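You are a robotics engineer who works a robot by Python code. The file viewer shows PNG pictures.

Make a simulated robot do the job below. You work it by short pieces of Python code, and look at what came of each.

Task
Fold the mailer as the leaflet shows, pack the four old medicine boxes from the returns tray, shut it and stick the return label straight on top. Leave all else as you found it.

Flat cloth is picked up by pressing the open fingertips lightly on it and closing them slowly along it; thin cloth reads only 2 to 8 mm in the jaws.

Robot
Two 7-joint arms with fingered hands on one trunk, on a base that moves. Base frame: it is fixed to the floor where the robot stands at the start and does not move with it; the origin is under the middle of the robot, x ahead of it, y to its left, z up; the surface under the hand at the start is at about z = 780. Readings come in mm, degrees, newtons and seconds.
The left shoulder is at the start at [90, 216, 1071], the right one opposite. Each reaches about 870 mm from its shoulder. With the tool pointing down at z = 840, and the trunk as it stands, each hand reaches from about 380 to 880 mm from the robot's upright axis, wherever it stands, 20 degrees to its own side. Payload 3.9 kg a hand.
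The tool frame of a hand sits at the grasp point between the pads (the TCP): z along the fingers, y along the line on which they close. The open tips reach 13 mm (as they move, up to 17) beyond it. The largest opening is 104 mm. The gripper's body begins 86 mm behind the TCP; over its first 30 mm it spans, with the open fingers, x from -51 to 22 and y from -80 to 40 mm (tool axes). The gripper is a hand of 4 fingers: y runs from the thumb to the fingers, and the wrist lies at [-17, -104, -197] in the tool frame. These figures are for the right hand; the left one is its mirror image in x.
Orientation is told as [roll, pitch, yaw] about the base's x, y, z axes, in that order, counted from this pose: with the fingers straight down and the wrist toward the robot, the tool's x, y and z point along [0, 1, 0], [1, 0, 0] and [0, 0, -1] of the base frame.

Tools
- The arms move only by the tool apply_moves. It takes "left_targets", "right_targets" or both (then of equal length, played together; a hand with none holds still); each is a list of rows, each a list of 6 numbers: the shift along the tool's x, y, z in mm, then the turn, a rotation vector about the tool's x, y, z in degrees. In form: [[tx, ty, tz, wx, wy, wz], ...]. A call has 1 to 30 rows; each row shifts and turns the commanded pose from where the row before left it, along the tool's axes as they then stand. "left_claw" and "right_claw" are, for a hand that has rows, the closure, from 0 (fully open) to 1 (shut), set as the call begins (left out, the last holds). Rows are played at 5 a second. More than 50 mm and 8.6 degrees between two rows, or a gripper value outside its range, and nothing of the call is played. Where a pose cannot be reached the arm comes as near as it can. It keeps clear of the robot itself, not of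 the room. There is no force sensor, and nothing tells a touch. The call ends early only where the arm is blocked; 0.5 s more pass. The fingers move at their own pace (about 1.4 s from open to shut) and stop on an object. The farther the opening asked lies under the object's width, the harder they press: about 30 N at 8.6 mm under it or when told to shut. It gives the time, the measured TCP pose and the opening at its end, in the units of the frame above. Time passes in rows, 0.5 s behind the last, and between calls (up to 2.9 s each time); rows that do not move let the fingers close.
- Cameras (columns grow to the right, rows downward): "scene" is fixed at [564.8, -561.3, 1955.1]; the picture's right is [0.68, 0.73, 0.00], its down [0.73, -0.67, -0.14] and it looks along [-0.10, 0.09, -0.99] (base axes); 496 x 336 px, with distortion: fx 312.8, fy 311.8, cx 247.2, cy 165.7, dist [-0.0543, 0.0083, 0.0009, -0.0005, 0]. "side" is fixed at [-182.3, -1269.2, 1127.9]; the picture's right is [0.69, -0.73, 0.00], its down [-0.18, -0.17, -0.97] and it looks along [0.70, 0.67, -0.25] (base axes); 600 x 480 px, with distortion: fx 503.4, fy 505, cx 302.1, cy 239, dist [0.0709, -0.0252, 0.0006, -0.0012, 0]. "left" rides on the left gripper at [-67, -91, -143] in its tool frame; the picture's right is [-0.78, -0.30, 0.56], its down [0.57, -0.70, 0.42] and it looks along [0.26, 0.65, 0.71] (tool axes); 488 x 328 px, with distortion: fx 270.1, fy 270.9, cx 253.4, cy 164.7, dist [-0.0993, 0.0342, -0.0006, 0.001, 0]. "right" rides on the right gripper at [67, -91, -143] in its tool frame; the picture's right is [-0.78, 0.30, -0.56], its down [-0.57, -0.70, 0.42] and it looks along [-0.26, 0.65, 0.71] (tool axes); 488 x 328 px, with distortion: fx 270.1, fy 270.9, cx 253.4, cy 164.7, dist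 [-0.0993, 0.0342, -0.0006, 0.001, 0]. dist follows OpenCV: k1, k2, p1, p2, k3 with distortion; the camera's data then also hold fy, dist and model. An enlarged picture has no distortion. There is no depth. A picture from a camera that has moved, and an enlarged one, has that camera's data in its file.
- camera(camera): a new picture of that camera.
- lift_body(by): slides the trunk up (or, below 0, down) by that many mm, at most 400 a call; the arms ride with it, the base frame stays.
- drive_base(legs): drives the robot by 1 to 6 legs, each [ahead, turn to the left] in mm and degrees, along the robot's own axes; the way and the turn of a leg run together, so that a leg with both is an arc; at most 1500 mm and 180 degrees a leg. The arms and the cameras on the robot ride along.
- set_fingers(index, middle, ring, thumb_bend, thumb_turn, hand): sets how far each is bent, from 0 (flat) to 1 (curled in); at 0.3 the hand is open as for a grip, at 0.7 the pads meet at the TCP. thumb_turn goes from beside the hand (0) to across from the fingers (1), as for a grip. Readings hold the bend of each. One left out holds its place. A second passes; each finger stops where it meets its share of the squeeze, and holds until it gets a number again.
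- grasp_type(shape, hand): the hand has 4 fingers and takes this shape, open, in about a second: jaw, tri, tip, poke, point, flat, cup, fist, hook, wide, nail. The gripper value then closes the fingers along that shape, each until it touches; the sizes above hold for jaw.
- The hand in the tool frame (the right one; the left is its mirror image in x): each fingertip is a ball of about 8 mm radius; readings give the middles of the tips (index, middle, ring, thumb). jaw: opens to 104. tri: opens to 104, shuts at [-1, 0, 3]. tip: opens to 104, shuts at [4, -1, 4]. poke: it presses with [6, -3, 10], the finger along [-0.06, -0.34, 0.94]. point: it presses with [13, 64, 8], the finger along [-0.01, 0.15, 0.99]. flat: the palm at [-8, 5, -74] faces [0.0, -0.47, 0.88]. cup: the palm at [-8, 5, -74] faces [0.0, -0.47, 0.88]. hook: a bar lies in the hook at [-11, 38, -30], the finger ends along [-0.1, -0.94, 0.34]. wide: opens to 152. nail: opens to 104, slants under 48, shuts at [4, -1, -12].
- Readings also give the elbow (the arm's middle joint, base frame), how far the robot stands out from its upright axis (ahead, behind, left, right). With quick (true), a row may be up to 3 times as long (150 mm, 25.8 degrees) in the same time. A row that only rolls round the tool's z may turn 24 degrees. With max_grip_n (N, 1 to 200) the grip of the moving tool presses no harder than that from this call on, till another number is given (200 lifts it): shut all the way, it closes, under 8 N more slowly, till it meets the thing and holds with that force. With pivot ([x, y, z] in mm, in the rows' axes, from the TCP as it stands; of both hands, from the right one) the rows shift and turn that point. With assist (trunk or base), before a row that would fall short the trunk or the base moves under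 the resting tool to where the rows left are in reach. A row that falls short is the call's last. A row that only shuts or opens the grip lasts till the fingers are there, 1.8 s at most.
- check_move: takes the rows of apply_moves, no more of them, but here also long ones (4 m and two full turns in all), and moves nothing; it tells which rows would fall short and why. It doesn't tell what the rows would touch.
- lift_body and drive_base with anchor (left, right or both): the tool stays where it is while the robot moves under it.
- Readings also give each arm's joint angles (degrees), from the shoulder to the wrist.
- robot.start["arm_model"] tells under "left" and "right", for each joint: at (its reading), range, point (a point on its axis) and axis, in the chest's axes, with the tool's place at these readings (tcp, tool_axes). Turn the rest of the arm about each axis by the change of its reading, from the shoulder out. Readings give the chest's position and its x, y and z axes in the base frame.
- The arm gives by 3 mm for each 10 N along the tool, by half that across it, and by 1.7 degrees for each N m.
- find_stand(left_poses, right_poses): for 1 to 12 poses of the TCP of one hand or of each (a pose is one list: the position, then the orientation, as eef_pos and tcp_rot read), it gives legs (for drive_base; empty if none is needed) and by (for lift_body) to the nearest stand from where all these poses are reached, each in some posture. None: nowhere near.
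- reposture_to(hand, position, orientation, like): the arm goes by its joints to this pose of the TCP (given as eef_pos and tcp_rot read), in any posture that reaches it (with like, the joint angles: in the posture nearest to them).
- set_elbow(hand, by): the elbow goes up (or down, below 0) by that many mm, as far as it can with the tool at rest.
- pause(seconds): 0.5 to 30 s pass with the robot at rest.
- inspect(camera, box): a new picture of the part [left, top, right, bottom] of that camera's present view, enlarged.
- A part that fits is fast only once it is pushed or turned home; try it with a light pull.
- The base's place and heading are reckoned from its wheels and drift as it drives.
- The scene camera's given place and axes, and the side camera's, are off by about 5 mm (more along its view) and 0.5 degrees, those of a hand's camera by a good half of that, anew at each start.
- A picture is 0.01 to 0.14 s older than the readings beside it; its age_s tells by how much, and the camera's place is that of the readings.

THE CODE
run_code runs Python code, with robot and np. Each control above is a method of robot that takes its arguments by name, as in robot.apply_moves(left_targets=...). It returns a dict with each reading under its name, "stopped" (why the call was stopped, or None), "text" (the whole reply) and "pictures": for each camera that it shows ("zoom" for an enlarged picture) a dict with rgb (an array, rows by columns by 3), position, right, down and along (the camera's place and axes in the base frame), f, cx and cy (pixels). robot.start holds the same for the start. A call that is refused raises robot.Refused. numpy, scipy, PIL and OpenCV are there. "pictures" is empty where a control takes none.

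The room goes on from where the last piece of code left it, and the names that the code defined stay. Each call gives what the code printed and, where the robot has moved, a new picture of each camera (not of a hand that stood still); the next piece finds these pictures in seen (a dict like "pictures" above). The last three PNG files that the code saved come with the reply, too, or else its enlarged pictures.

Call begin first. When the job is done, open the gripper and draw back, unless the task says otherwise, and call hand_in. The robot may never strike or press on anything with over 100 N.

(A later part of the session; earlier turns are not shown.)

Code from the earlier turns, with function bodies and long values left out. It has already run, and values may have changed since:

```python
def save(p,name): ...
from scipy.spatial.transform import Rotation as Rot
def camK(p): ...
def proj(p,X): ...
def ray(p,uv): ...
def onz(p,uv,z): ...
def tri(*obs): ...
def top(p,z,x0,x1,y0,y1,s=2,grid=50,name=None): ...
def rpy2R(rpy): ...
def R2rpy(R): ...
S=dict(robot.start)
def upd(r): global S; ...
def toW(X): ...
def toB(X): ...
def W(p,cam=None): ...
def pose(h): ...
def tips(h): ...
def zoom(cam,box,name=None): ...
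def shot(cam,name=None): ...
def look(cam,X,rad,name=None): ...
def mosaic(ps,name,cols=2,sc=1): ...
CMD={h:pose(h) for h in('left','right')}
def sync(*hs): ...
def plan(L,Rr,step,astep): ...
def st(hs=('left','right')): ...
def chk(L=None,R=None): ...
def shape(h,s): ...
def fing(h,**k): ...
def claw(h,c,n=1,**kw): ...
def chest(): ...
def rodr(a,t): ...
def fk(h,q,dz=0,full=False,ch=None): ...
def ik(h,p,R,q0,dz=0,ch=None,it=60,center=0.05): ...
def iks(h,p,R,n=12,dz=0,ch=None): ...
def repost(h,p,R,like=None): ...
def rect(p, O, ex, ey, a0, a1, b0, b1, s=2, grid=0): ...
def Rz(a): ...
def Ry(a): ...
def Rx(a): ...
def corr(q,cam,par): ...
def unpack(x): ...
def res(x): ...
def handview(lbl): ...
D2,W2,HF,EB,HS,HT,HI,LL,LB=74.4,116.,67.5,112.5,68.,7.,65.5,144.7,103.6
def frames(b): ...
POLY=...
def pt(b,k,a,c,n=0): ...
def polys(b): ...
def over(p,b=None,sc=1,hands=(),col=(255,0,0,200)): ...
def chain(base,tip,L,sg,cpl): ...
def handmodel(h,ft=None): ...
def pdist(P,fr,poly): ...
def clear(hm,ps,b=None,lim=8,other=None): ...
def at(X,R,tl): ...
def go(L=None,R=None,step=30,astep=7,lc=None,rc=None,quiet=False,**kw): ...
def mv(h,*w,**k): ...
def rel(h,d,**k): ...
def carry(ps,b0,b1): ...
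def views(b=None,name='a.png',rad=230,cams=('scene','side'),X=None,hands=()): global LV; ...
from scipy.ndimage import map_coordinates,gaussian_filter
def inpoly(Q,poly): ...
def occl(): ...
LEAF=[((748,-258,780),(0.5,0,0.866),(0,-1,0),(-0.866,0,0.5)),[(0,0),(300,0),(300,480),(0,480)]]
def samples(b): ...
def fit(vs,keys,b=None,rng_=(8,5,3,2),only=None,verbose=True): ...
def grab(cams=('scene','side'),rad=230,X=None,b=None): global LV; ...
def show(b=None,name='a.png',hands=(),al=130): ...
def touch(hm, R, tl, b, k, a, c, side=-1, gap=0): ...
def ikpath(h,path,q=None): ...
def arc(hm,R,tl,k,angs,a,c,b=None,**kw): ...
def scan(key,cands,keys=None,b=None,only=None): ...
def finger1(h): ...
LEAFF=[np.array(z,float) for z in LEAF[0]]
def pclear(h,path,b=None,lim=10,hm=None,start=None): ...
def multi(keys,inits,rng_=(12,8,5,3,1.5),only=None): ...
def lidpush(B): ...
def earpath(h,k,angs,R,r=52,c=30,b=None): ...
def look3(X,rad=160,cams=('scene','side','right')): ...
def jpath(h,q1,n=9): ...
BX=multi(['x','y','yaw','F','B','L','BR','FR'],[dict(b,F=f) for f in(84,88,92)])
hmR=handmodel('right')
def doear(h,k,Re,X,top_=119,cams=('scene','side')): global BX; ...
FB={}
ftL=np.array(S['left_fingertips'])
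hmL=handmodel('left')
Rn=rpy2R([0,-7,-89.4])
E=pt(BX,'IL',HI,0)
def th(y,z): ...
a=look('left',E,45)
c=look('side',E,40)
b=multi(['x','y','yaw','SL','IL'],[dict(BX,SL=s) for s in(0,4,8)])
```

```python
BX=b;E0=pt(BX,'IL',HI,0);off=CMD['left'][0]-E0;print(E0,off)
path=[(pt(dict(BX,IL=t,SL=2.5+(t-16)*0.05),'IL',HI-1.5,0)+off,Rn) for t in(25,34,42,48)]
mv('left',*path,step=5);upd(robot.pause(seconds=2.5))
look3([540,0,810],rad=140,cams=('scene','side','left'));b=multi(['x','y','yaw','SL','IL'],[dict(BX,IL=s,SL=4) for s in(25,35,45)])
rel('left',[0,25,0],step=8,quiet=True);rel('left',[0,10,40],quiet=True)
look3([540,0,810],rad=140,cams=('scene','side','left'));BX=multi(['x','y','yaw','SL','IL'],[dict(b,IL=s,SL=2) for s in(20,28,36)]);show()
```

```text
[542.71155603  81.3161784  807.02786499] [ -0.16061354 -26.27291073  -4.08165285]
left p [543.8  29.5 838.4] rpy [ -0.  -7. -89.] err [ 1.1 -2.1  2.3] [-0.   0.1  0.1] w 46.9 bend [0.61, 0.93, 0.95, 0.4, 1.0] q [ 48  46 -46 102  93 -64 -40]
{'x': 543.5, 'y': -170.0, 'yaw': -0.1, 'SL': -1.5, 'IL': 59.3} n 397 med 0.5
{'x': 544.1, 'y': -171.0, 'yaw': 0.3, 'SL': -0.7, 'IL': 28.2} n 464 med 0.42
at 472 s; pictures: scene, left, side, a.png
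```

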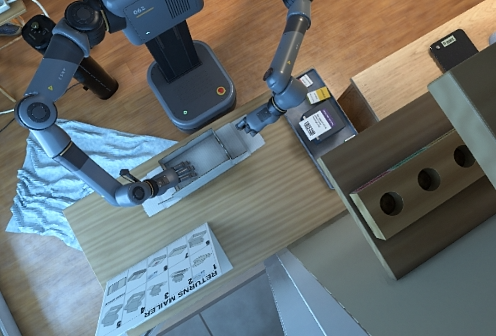

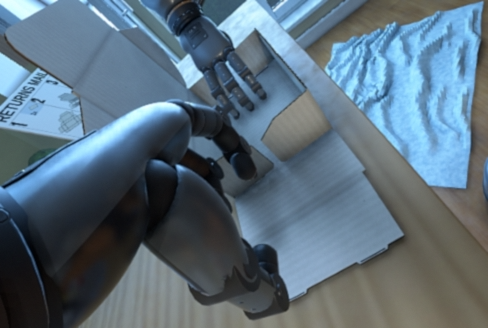

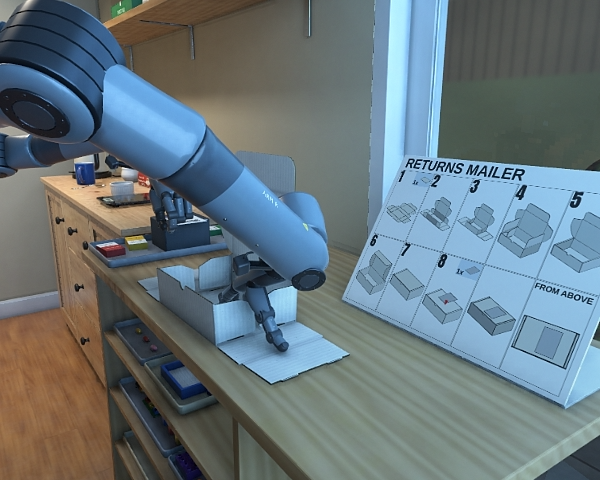

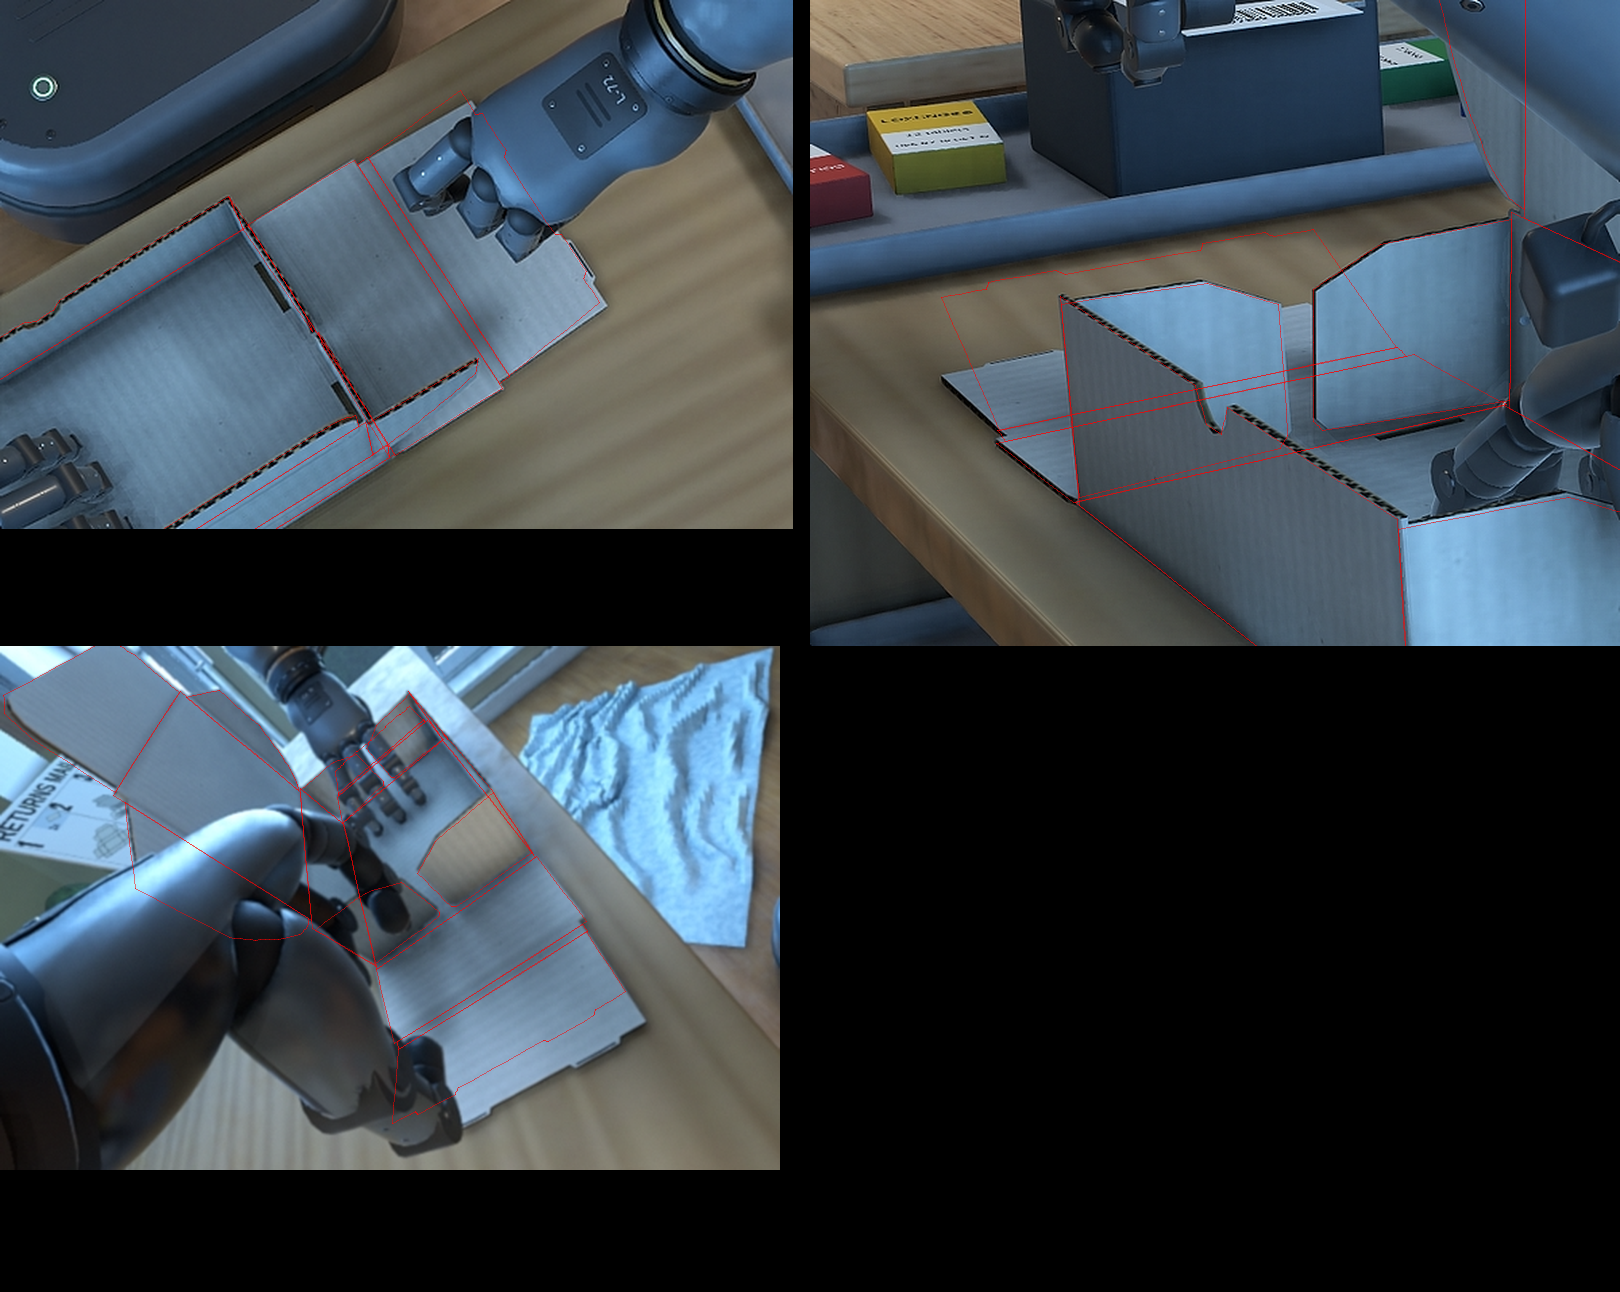

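```python
BX=multi(['x','y','yaw','SL','IL'],[dict(BX,IL=s,SL=0) for s in(2,6)],rng_=(5,3,1.5));BX['SL']=0;E=pt(BX,'IL',HI,0);print(E)
rel('right',[0,0,-2])
mv('left',th(E[1]+22,830),quiet=True);sync('left');mv('left',th(E[1]+22,795),th(E[1]+20,788),step=10,quiet=True);print(tips('left')[3])
mv('left',th(E[1]+3,788),step=4,quiet=True);print(tips('left')[3])
def meas():
    look3([540,0,810],rad=140,cams=('scene','side','left'))
    return multi(['x','y','yaw','SL','IL'],[dict(BX,SL=s,IL=i) for s,i in((0,4),(2,14),(3,22),(3,30),(3,40))],rng_=(6,3,1.5))
mv('left',th(E[1]+2,798),th(E[1]+0,812),step=4,quiet=True);print(tips('left')[3]);b=meas();print(pt(b,'IL',HI,0));show(b)
```

```text
{'x': 544.1, 'y': -171.2, 'yaw': 0.3, 'SL': -0.6, 'IL': 0.9} n 472 med 0.36
[542.90121533  85.27032121 782.55334077]
right p [ 537.5 -283.8  779. ] rpy [-1.  1. 90.] err [2.7 2.8 9.2] [ 1.9 -0.8 -0.3] w 150.6 bend [0.14, 0.16, 0.12, 0.0, 0.96] q [  79   74 -116   78  -22   53   69]
[544.69819357 104.52741947 789.48843872]
[542.67438667  91.20278907 787.61085007]
[543.9262023   88.45212403 813.33335849]
{'x': 544.5, 'y': -171.1, 'yaw': 0.4, 'SL': 0.3, 'IL': 46.8} n 415 med 0.37
[543.06600645  63.99197648 832.55734709]
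at 478 s; pictures: scene, left, side, a.png
```

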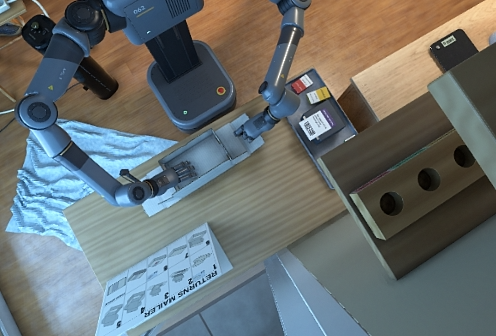

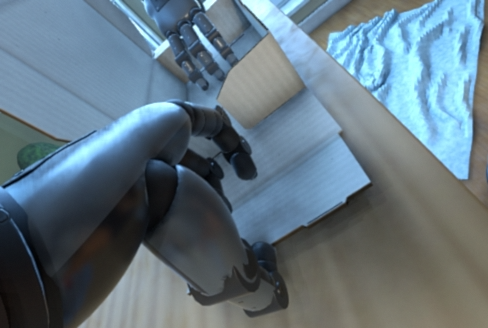

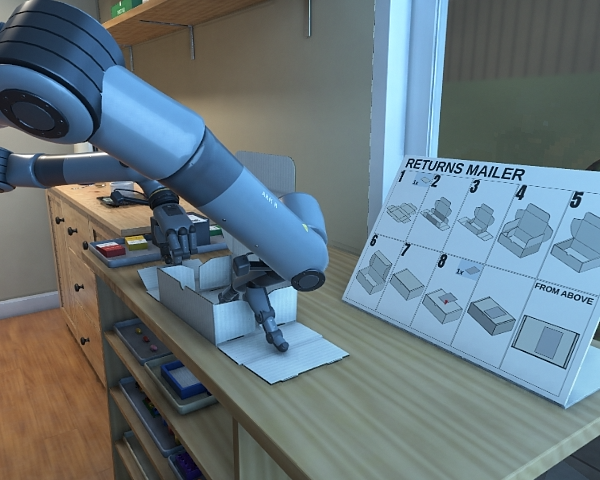

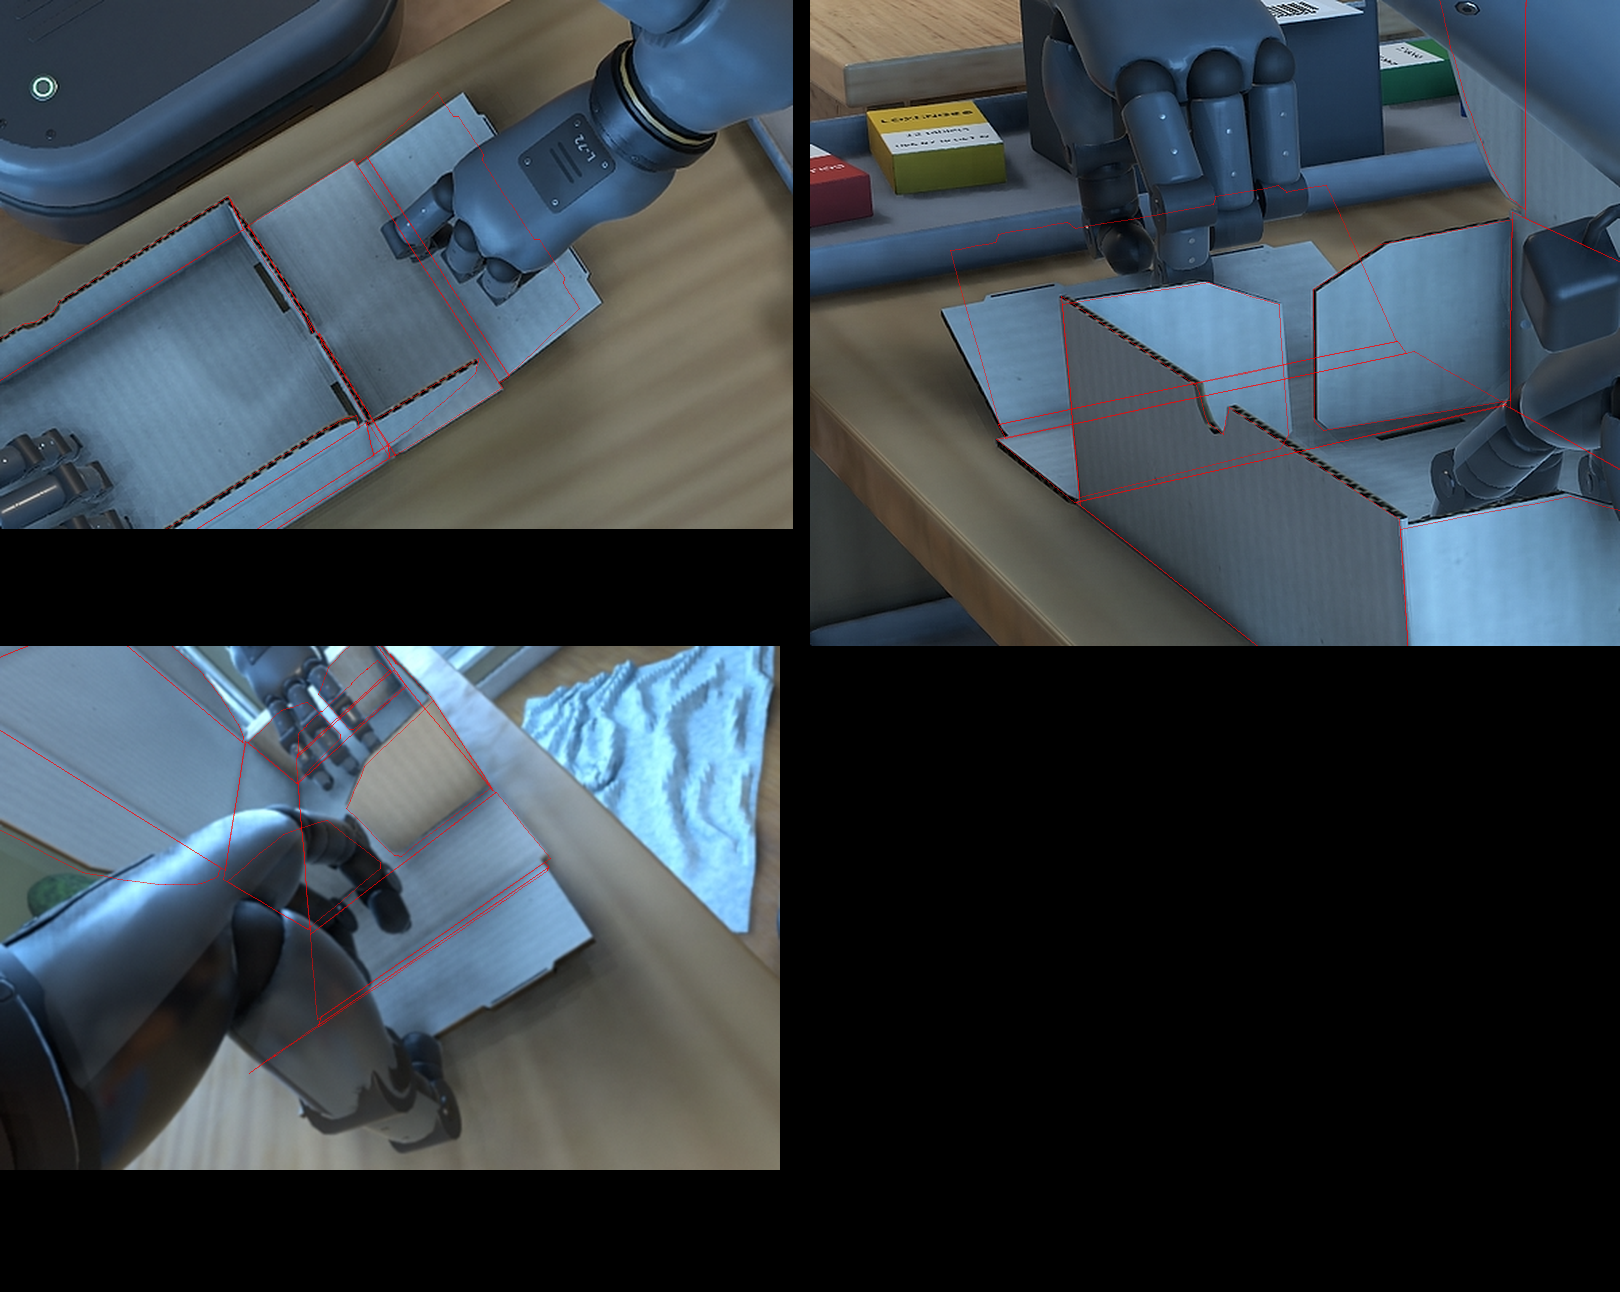

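```python
def score(vs,b,only,tol=1.2):
    sm=[s for s in samples(b) if s[0] in only];f=frames(b);tot=0;cnt=0
    X=np.array([f[s[0]][0]+s[1]*f[s[0]][1]+s[2]*f[s[0]][2] for s in sm]);T=np.array([s[3]*f[s[0]][1]+s[4]*f[s[0]][2] for s in sm]);N=np.array([f[s[0]][3] for s in sm]);K_=np.array([s[0] for s in sm])
    for v in vs:
        if 'g' not in v: v['g']=gaussian_filter(v['rgb'].astype(float),(0.8,0.8,0))[...,2]
        c=v['position'];sg=np.sign(((c-X)*N).sum(1))*1.5;Xs=X+N*sg[:,None];D=c-Xs;dist=np.linalg.norm(D,axis=1);D/=dist[:,None];vis=np.ones(len(X),bool)
        for k in f:
            o,d,e,n=f[k];t=((o-Xs)@n)/(D@n+1e-9);Hh=Xs+D*t[:,None]-o;vis&=~((t>3)&(t<dist)&inpoly(np.c_[Hh@d,Hh@e],POLY[k])&(K_!=k))
        w=v['occ'][None,:,:3]-Xs[:,None];t=(w*D[:,None]).sum(2);d2=(w*w).sum(2)-t*t;far=np.linalg.norm(v['occ'][:,:3]-c,axis=1)>v['occ'][:,3]+12
        vis&=~((t>0)&(t<dist[:,None])&(d2<v['occ'][:,3]**2)&far).any(1)
        u=proj(v,Xs);tt=proj(v,Xs+T)-u;tt/=np.linalg.norm(tt,axis=1)[:,None]+1e-9;nn=np.c_[-tt[:,1],tt[:,0]];Hh,Ww=v['g'].shape
        vis&=(u[:,0]>4)&(u[:,0]<Ww-4)&(u[:,1]>4)&(u[:,1]<Hh-4)
        if not vis.any(): continue
        o=np.linspace(-1,1,7)[None,:]*np.maximum(tol*v['f']/dist[vis],1)[:,None];pp=u[vis][:,None]+o[...,None]*nn[vis][:,None]
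        I=lambda q:map_coordinates(v['g'],[q[...,1],q[...,0]],order=1,mode='nearest')
        G=np.abs(I(pp+nn[vis][:,None])-I(pp-nn[vis][:,None])).max(1);tot+=np.minimum(G,25).sum();cnt+=vis.sum()
    return tot/(cnt+10)
import itertools
def grid(b,only,**rg):
    ks=list(rg);best=max(((score(list(LV.values()),dict(b,**dict(zip(ks,x))),only),x) for x in itertools.product(*rg.values())))
    b=dict(b,**dict(zip(ks,best[1])));print('grid',dict(zip(ks,best[1])),round(best[0],1));return b
b=grid(BX,['SL','IL'],SL=range(0,12,3),IL=range(0,60,2))
def lift_to(t,b,pre=1.0):
    Rq=rpy2R([0,-7+max(0,t-20)*0.8,-89.4]);Ee=pt(dict(b,IL=t),'IL',HI-pre,0)
    return at(Ee+Rq@offT,Rq,ftL[3])
offT=Rn.T@(CMD['left'][0]+Rn@ftL[3]-pt(b,'IL',HI,0));print(offT,Rn.T@(tips('left')[3]-pt(b,'IL',HI,0)))
for t in(28,36):
    p=lift_to(t,b);print(clear(hmL,p,dict(b,IL=t)));mv('left',p,step=3,astep=2,quiet=True)
    look3([540,0,810],rad=140,cams=('scene','side','left'));b2=grid(b,['SL','IL'],SL=range(0,12,3),IL=range(0,60,2))
    if b2['IL']<15: break
show(b2)
```

```text
grid {'SL': 0, 'IL': 22} 21.4
[ 0.02753247 -4.2897395  -5.18907145] [ 1.08578239 -7.27450353 -6.89892617]
{'IL': ('thT', -3.7)}
grid {'SL': 0, 'IL': 26} 22.0
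{'IL': ('thT', -3.6)}
grid {'SL': 0, 'IL': 36} 22.1
at 480 s; pictures: scene, left, side, a.png
```

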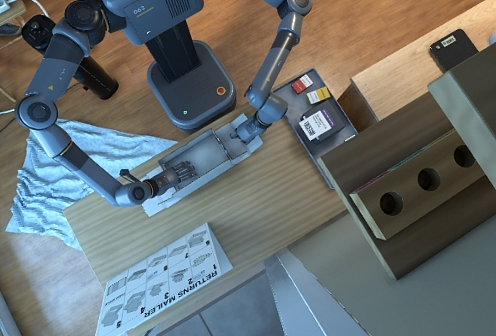

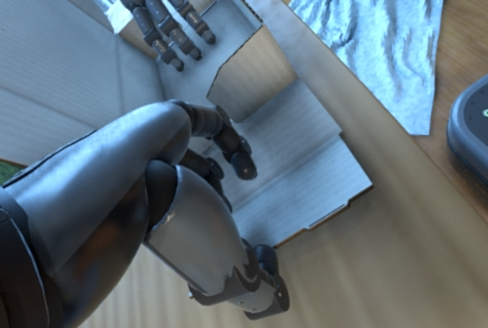

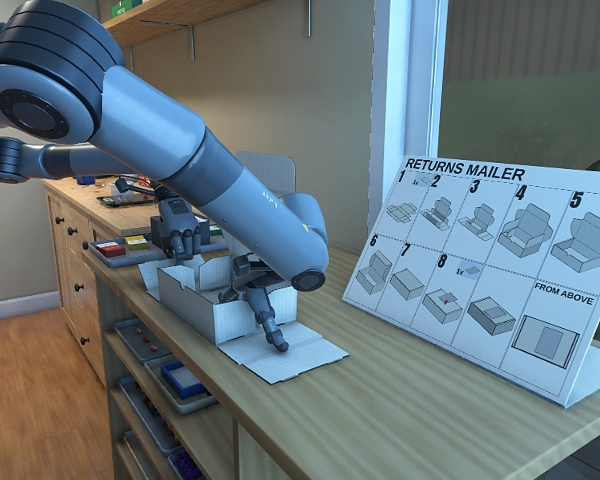

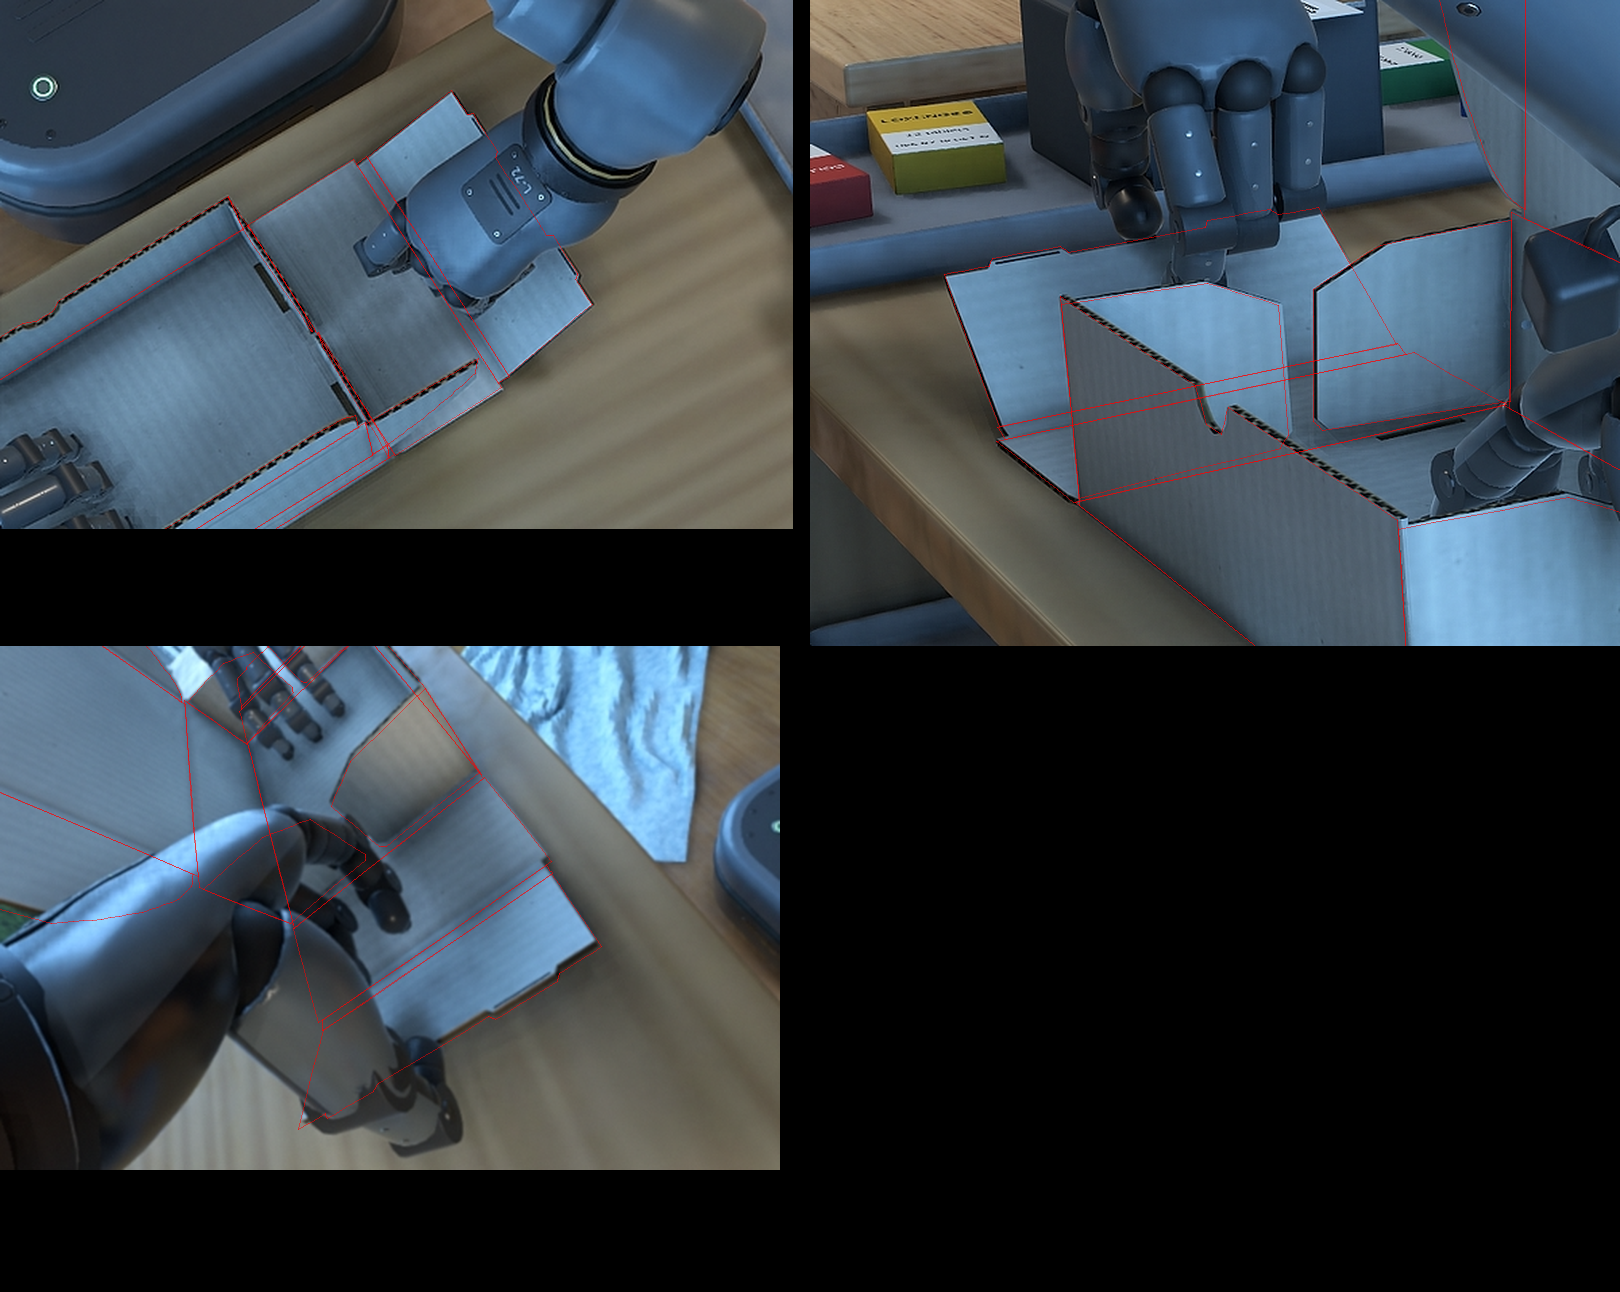

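```python
for t in(44,52,60):
    p=lift_to(t,b);print(clear(hmL,p,dict(b,IL=t)));mv('left',p,step=3,astep=2,quiet=True)
    look3([540,0,810],rad=140,cams=('scene','side','left'));b2=grid(b,['SL','IL'],SL=range(0,12,3),IL=range(0,76,2))
    if b2['IL']<t-12: break
upd(robot.pause(seconds=6))
look3([540,0,810],rad=140,cams=('scene','side','left'));b2=grid(b,['SL','IL'],SL=range(0,12,3),IL=range(0,76,2));show(b2,'b.png')
mv('left',*[lift_to(t,b,pre=-1) for t in(50,40)],step=4,astep=3,quiet=True)
rel('left',[0,25,5],step=8,quiet=True);rel('left',[0,10,40],quiet=True)
look3([540,0,810],rad=140,cams=('scene','side','left'));BX=grid(b,['SL','IL'],SL=range(0,12,3),IL=range(0,76,2));show()
```

```text
{'IL': ('thT', -3.6)}
grid {'SL': 3, 'IL': 38} 20.1
{'IL': ('thT', -3.6)}
grid {'SL': 0, 'IL': 50} 20.4
{'FL': ('idx1', 5.1), 'IL': ('thT', -3.5)}
grid {'SL': 0, 'IL': 58} 20.4
grid {'SL': 0, 'IL': 58} 20.4
grid {'SL': 0, 'IL': 30} 22.5
at 494 s; pictures: scene, left, side, b.png, a.png
```

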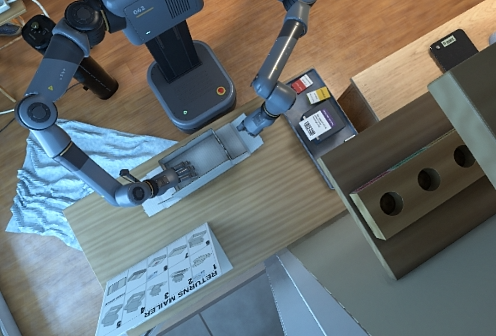

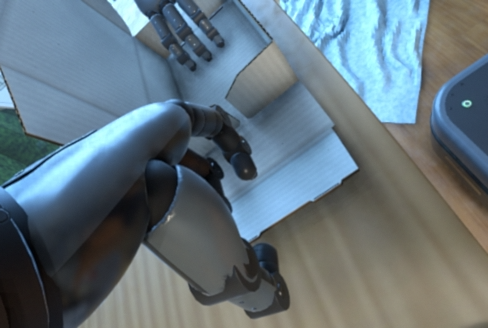

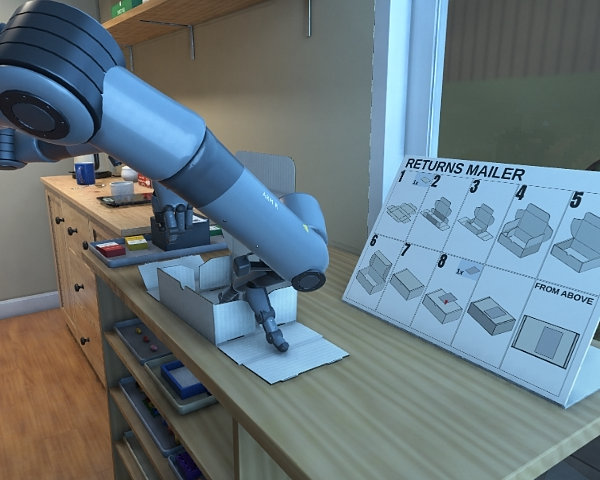

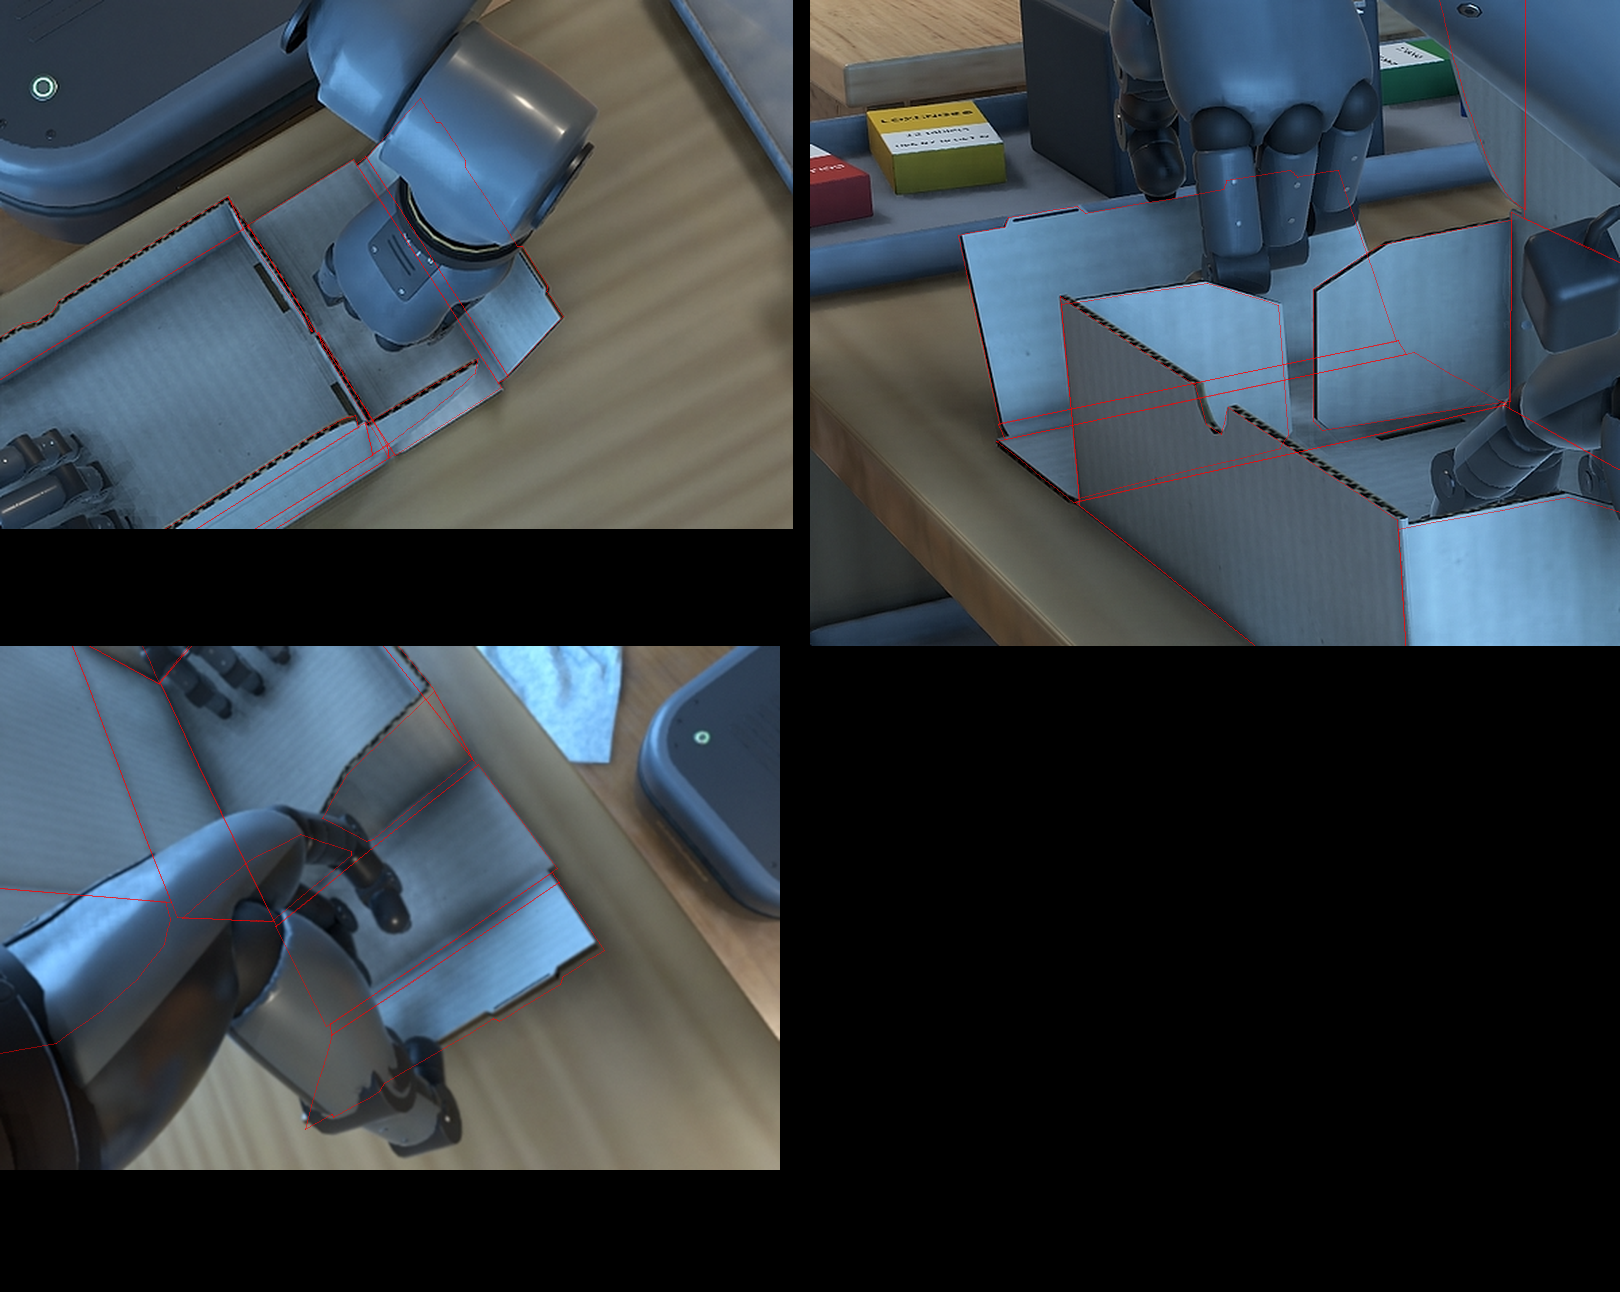

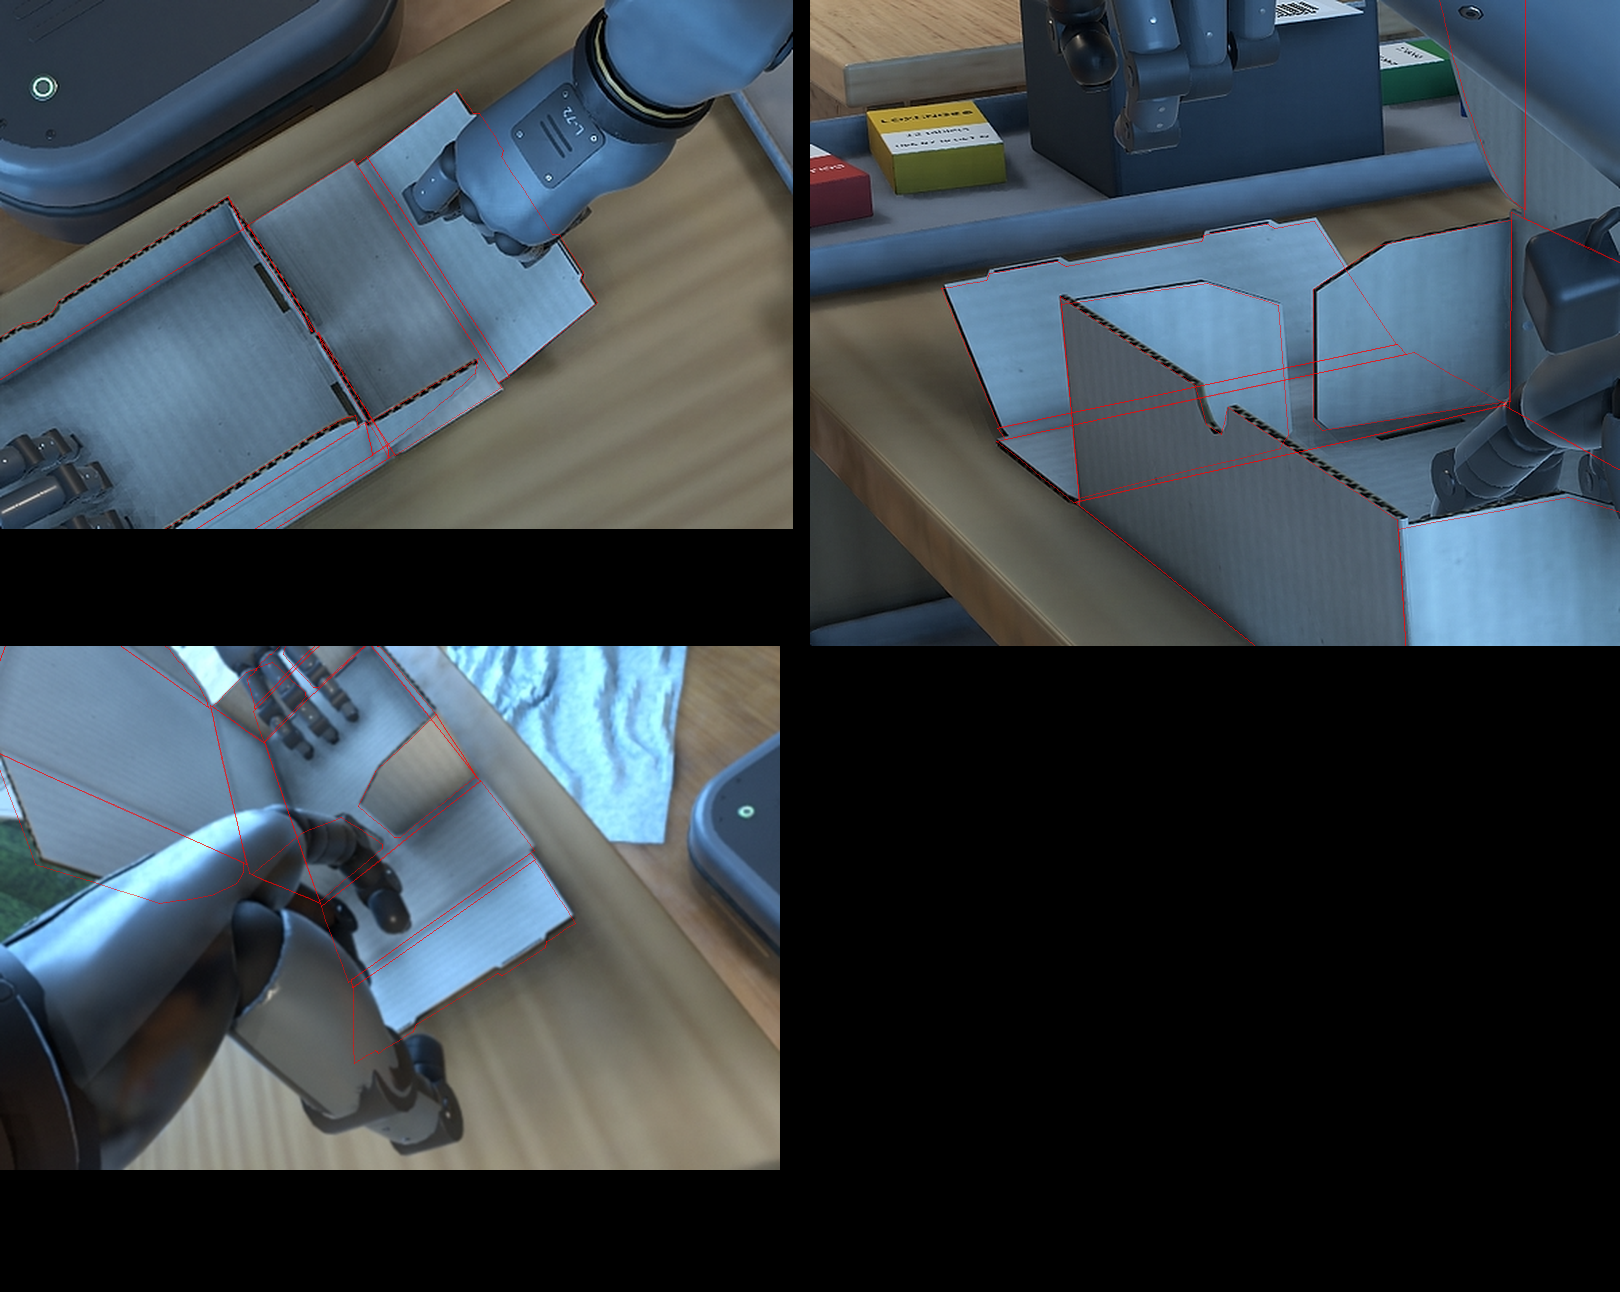

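```python
BX=fit(list(LV.values()),['x','y','yaw','IL'],BX,rng_=(3,1.5))
mv('left',([530,170,900],rpy2R([0,-5,-89.6])),quiet=True)
shape('left','flat');upd(robot.pause(seconds=1));print(S['left_fingertips'])
hmL=handmodel('left');ftL=np.array(S['left_fingertips'])
def sidepose(h,k,S_,I_,r,pit,b=None,hm=None,ft=None,c=0):
    b=dict(b or BX,**{'S'+k:S_,'I'+k:I_});R=rpy2R([0,pit,b['yaw']+(-90 if k=='L' else 90)])
    ft=np.array(S[h+'_fingertips']) if ft is None else ft
    return touch(hm or handmodel(h),R,ft[1],b,'I'+k,r,c),b
P1=[]
for S_,I_,r,pit in[(0,31,32,-15),(5,36,25,-15),(15,38,22,-12),(30,38,18,-8),(45,38,16,-5),(60,38,16,0),(75,38,16,0),(90,38,16,0)]:
    p,b=sidepose('left','L',S_,I_,r,pit,hm=hmL);P1.append(p);print(S_,I_,(p[0]+p[1]@ftL[1]).round(1),clear(hmL,p,b,other=(hmR,pose('right'))))
pre=(P1[0][0]+[0,40,6],P1[0][1]);pre0=(pre[0]+[0,20,60],pre[1]);print(pclear('left',[pre0,pre,P1[0]]),chk(L=[pre0,pre]+P1)[:80])
```

```text
{'x': 544.3, 'y': -171.7, 'yaw': 0.3, 'IL': 31.1} n 420 med 0.46
[[-15.7, 95.4, -23.8], [11.6, 105.0, -19.4], [38.2, 97.3, -23.9], [-41.2, 56.3, -46.8]]
0 31 [543.2  54.  787.4] {'IL': ('mid2', -0.5), 'table': ('midT', -0.6)}
5 36 [543.2  44.9 797.9] {'IL': ('mid2', -0.4)}
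15 38 [543.3  36.6 814.9] {'IL': ('midT', -0.0)}
30 38 [543.3  23.3 833.9] {'IL': ('midT', -0.0)}
45 38 [543.4   6.8 850.6] {'IL': ('midT', -0.0)}
60 38 [543.5 -13.2 864.4] {'IL': ('midT', -0.0)}
75 38 [543.6 -36.1 872.6] {'IL': ('midT', -0.0)}
90 38 [543.7 -60.3 874.6] {'IL': ('midT', -0.0)}
{'disp': (2, ('wrist', -6.4)), 'tray': (1, ('th1', -6.7)), 'table': (2, ('midT', -0.6)), 'IL': (2, ('mid2', -0.4))} every row is in reach
left fingertips at the last pose, as now bent (base frame)
at 497 s; pictures: scene, left, side
```

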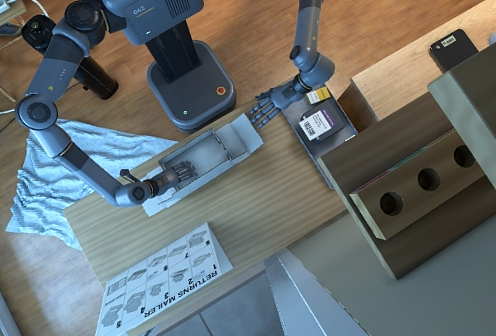

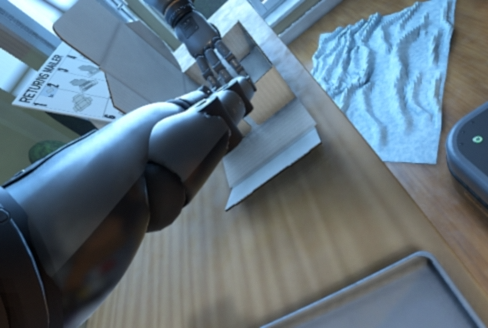

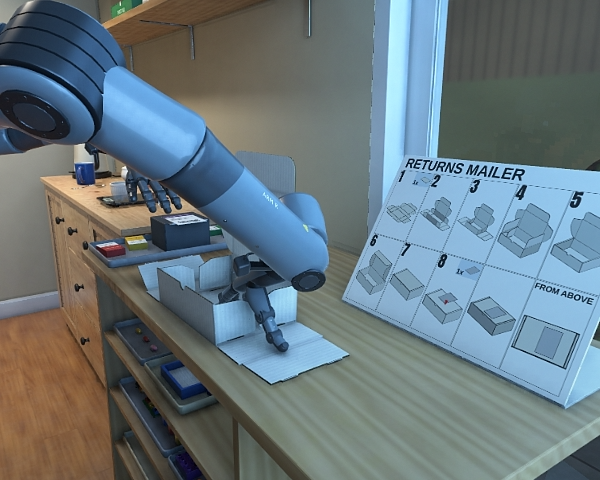

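```python
import inspect as _i
OBST=[('disp',(578,240,780),(705,365,853)),('label',(612,208,840),(700,245,855)),('tray',(448,195,780),(895,410,800))]
def pclear(h,path,b=None,lim=10,hm=None,start=None):
    hm=hm or handmodel(h);o='left' if h=='right' else 'right';ot=(handmodel(o),pose(o));last=start or CMD[h];worst={}
    for si,(p,R) in enumerate(path):
        rv=Rot.from_matrix(last[1].T@R).as_rotvec();n=max(2,int(max(np.linalg.norm(p-last[0])/10,np.degrees(np.linalg.norm(rv))/4)))
        for t in np.linspace(0,1,n+1)[1:]:
            ps_=(last[0]+(np.array(p)-last[0])*t,last[1]@Rot.from_rotvec(rv*t).as_matrix());c=clear(hm,ps_,b,lim,ot)
            P=ps_[0]+hm[0]@ps_[1].T;d=pdist(P,LEAFF,LEAF[1])-hm[1]
            if d.min()<lim+10:c['leaf']=(hm[2][d.argmin()],round(float(d.min()),1))
            for nm,lo,hi in OBST:
                d=np.linalg.norm(np.maximum(np.maximum(np.array(lo)-P,P-np.array(hi)),0),axis=1)-hm[1]
                if d.min()<lim+5:c[nm]=(hm[2][d.argmin()],round(float(d.min()),1))
            for k,v in c.items():
                if k not in worst or v[-1]<worst[k][1][-1]: worst[k]=(si,v)
        last=(np.array(p,float),R)
    return worst
P1=[]
for S_,I_,r,pit in[(0,42,24,-5),(6,42,22,-5),(15,42,20,-5),(30,42,18,-5),(45,42,16,-3),(60,42,16,0),(75,42,16,0),(90,42,16,0)]:
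    p,b=sidepose('left','L',S_,I_,r,pit,hm=hmL,c=-5);P1.append(p);print(S_,I_,(p[0]+p[1]@ftL[1]).round(1),clear(hmL,p,b,other=(hmR,pose('right'))))
P1[0]=(P1[0][0]+[0,0,2],P1[0][1])
pre=(P1[0][0]+[0,45,6],P1[0][1]);pre0=(pre[0]+[0,10,60],pre[1]);print(pclear('left',[pre0,pre,P1[0]]),chk(L=[pre0,pre]+P1)[:80])
```

```text
0 42 [538.2  46.4 789.3] {'IL': ('mid2', -0.1), 'table': ('midT', 1.3)}
6 42 [538.2  42.2 799.8] {'IL': ('mid2', -0.3)}
15 42 [538.3  34.9 814.5] {'IL': ('mid2', -0.1)}
30 42 [538.3  22.2 835.1] {'IL': ('midT', -0.0)}
45 42 [538.4   5.5 851.5] {'IL': ('midT', -0.0)}
60 42 [538.5 -14.6 864.9] {'IL': ('midT', -0.0)}
75 42 [538.6 -37.6 872.7] {'IL': ('midT', -0.0)}
90 42 [538.8 -61.9 874.3] {'IL': ('midT', -0.0)}
{'table': (2, ('midT', 3.3)), 'IL': (2, ('idx2', -9.5))} every row is in reach
left fingertips at the last pose, as now bent (base frame)
at 497 s; pictures: scene, side
```

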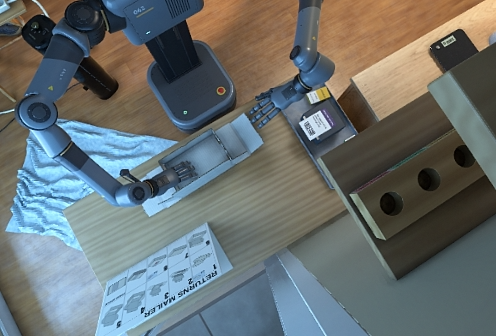

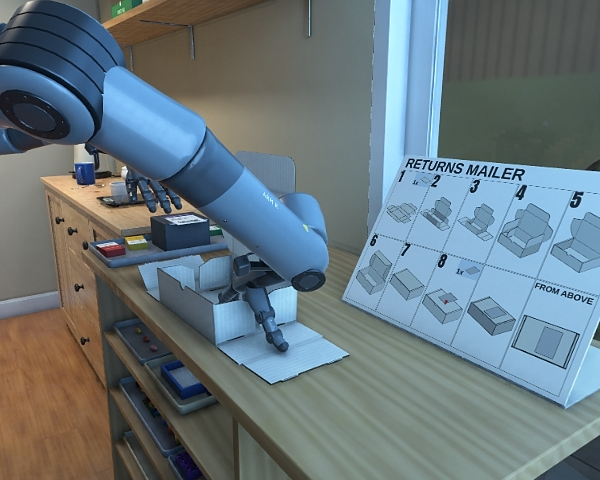

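```python
def sidepose(h,k,S_,I_,r,pit,b=None,hm=None,ft=None,c=0,dy=0):
    b=dict(b or BX,**{'S'+k:S_,'I'+k:I_});R=rpy2R([0,pit,b['yaw']+(-90+dy if k=='L' else 90-dy)])
    ft=np.array(S[h+'_fingertips']) if ft is None else ft
    return touch(hm or handmodel(h),R,ft[1],b,'I'+k,r,c),b
P1=[]
for S_,I_,r,pit in[(0,37,27,-12),(6,40,22,-12),(15,42,20,-10),(30,42,18,-8),(45,42,16,-4),(60,42,16,0),(75,42,16,0),(90,42,16,0)]:
    p,b=sidepose('left','L',S_,I_,r,pit,hm=hmL,c=0,dy=12);P1.append(p);print(S_,I_,(p[0]+p[1]@ftL[1]).round(1),clear(hmL,p,b,other=(hmR,pose('right'))))
P1[0]=(P1[0][0]+[0,0,1],P1[0][1])
pre=(P1[0][0]+[-8,42,6],P1[0][1]);pre0=(pre[0]+[0,5,60],pre[1]);pc=pclear('left',[pre0,pre,P1[0]]);print(pc,chk(L=[pre0,pre]+P1)[:80])
if 'disp' not in pc and 'label' not in pc:
    mv('left',pre0,quiet=True);sync('left');mv('left',pre,step=12,quiet=True);print(tips('left')[1]);mv('left',*P1[:4],step=6);print(tips('left')[1]);st(['right'])
    look3([540,-20,820],rad=140,cams=('scene','side','left'));b=grid(BX,['SL','IL'],SL=range(0,45,3),IL=range(20,100,4));b=fit(list(LV.values()),['x','y','yaw','SL','IL'],b,rng_=(4,2));show(b)
```

```text
0 37 [543.2  50.1 787.2] {'IL': ('idx2', -0.5), 'table': ('midT', -0.8)}
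6 40 [543.2  42.5 798.8] {'IL': ('idx2', -0.2)}
15 42 [543.3  34.5 814.8] {'IL': ('midT', -0.0)}
30 42 [543.3  22.2 835.1] {'IL': ('midT', -0.0)}
45 42 [543.4   5.6 851.5] {'IL': ('midT', -0.0)}
60 42 [543.5 -14.6 864.9] {'IL': ('midT', -0.0)}
75 42 [543.6 -37.6 872.7] {'IL': ('midT', -0.0)}
90 42 [543.8 -61.8 874.3] {'IL': ('midT', -0.0)}
{'IL': (2, ('idx2', -8.5)), 'tray': (1, ('th1', 1.6)), 'table': (2, ('midT', 0.2))} every row is in reach
left fingertips at the last pose, as now bent (base frame)
[537.50517727  93.4782196  794.47482169]
left p [513.  118.  801.8] rpy [ -0.  -8. -78.] err [ 2.5 -0.7  0.5] [-0.3  0.1 -0.2] w 0.1 bend [0.0, 0.0, 0.0, 0.7, 0.01] q [ 33  61 -42 113  92 -53 -37]
[545.03219447  20.78953955 836.8256317 ]
right p [ 538.6 -284.8  778.2] rpy [-1.  1. 90.] err [3.8 1.8 8.4] [ 2.2 -0.8 -0.2] w 150.7 bend [0.14, 0.16, 0.12, 0.0, 0.96] q [  78   74 -116   78  -21   53   68]
grid {'SL': 36, 'IL': 32} 22.2
{'x': 545.0, 'y': -171.3, 'yaw': 0.5, 'SL': 33.4, 'IL': 38.7} n 430 med 0.42
at 505 s; pictures: scene, left, side, a.png
```

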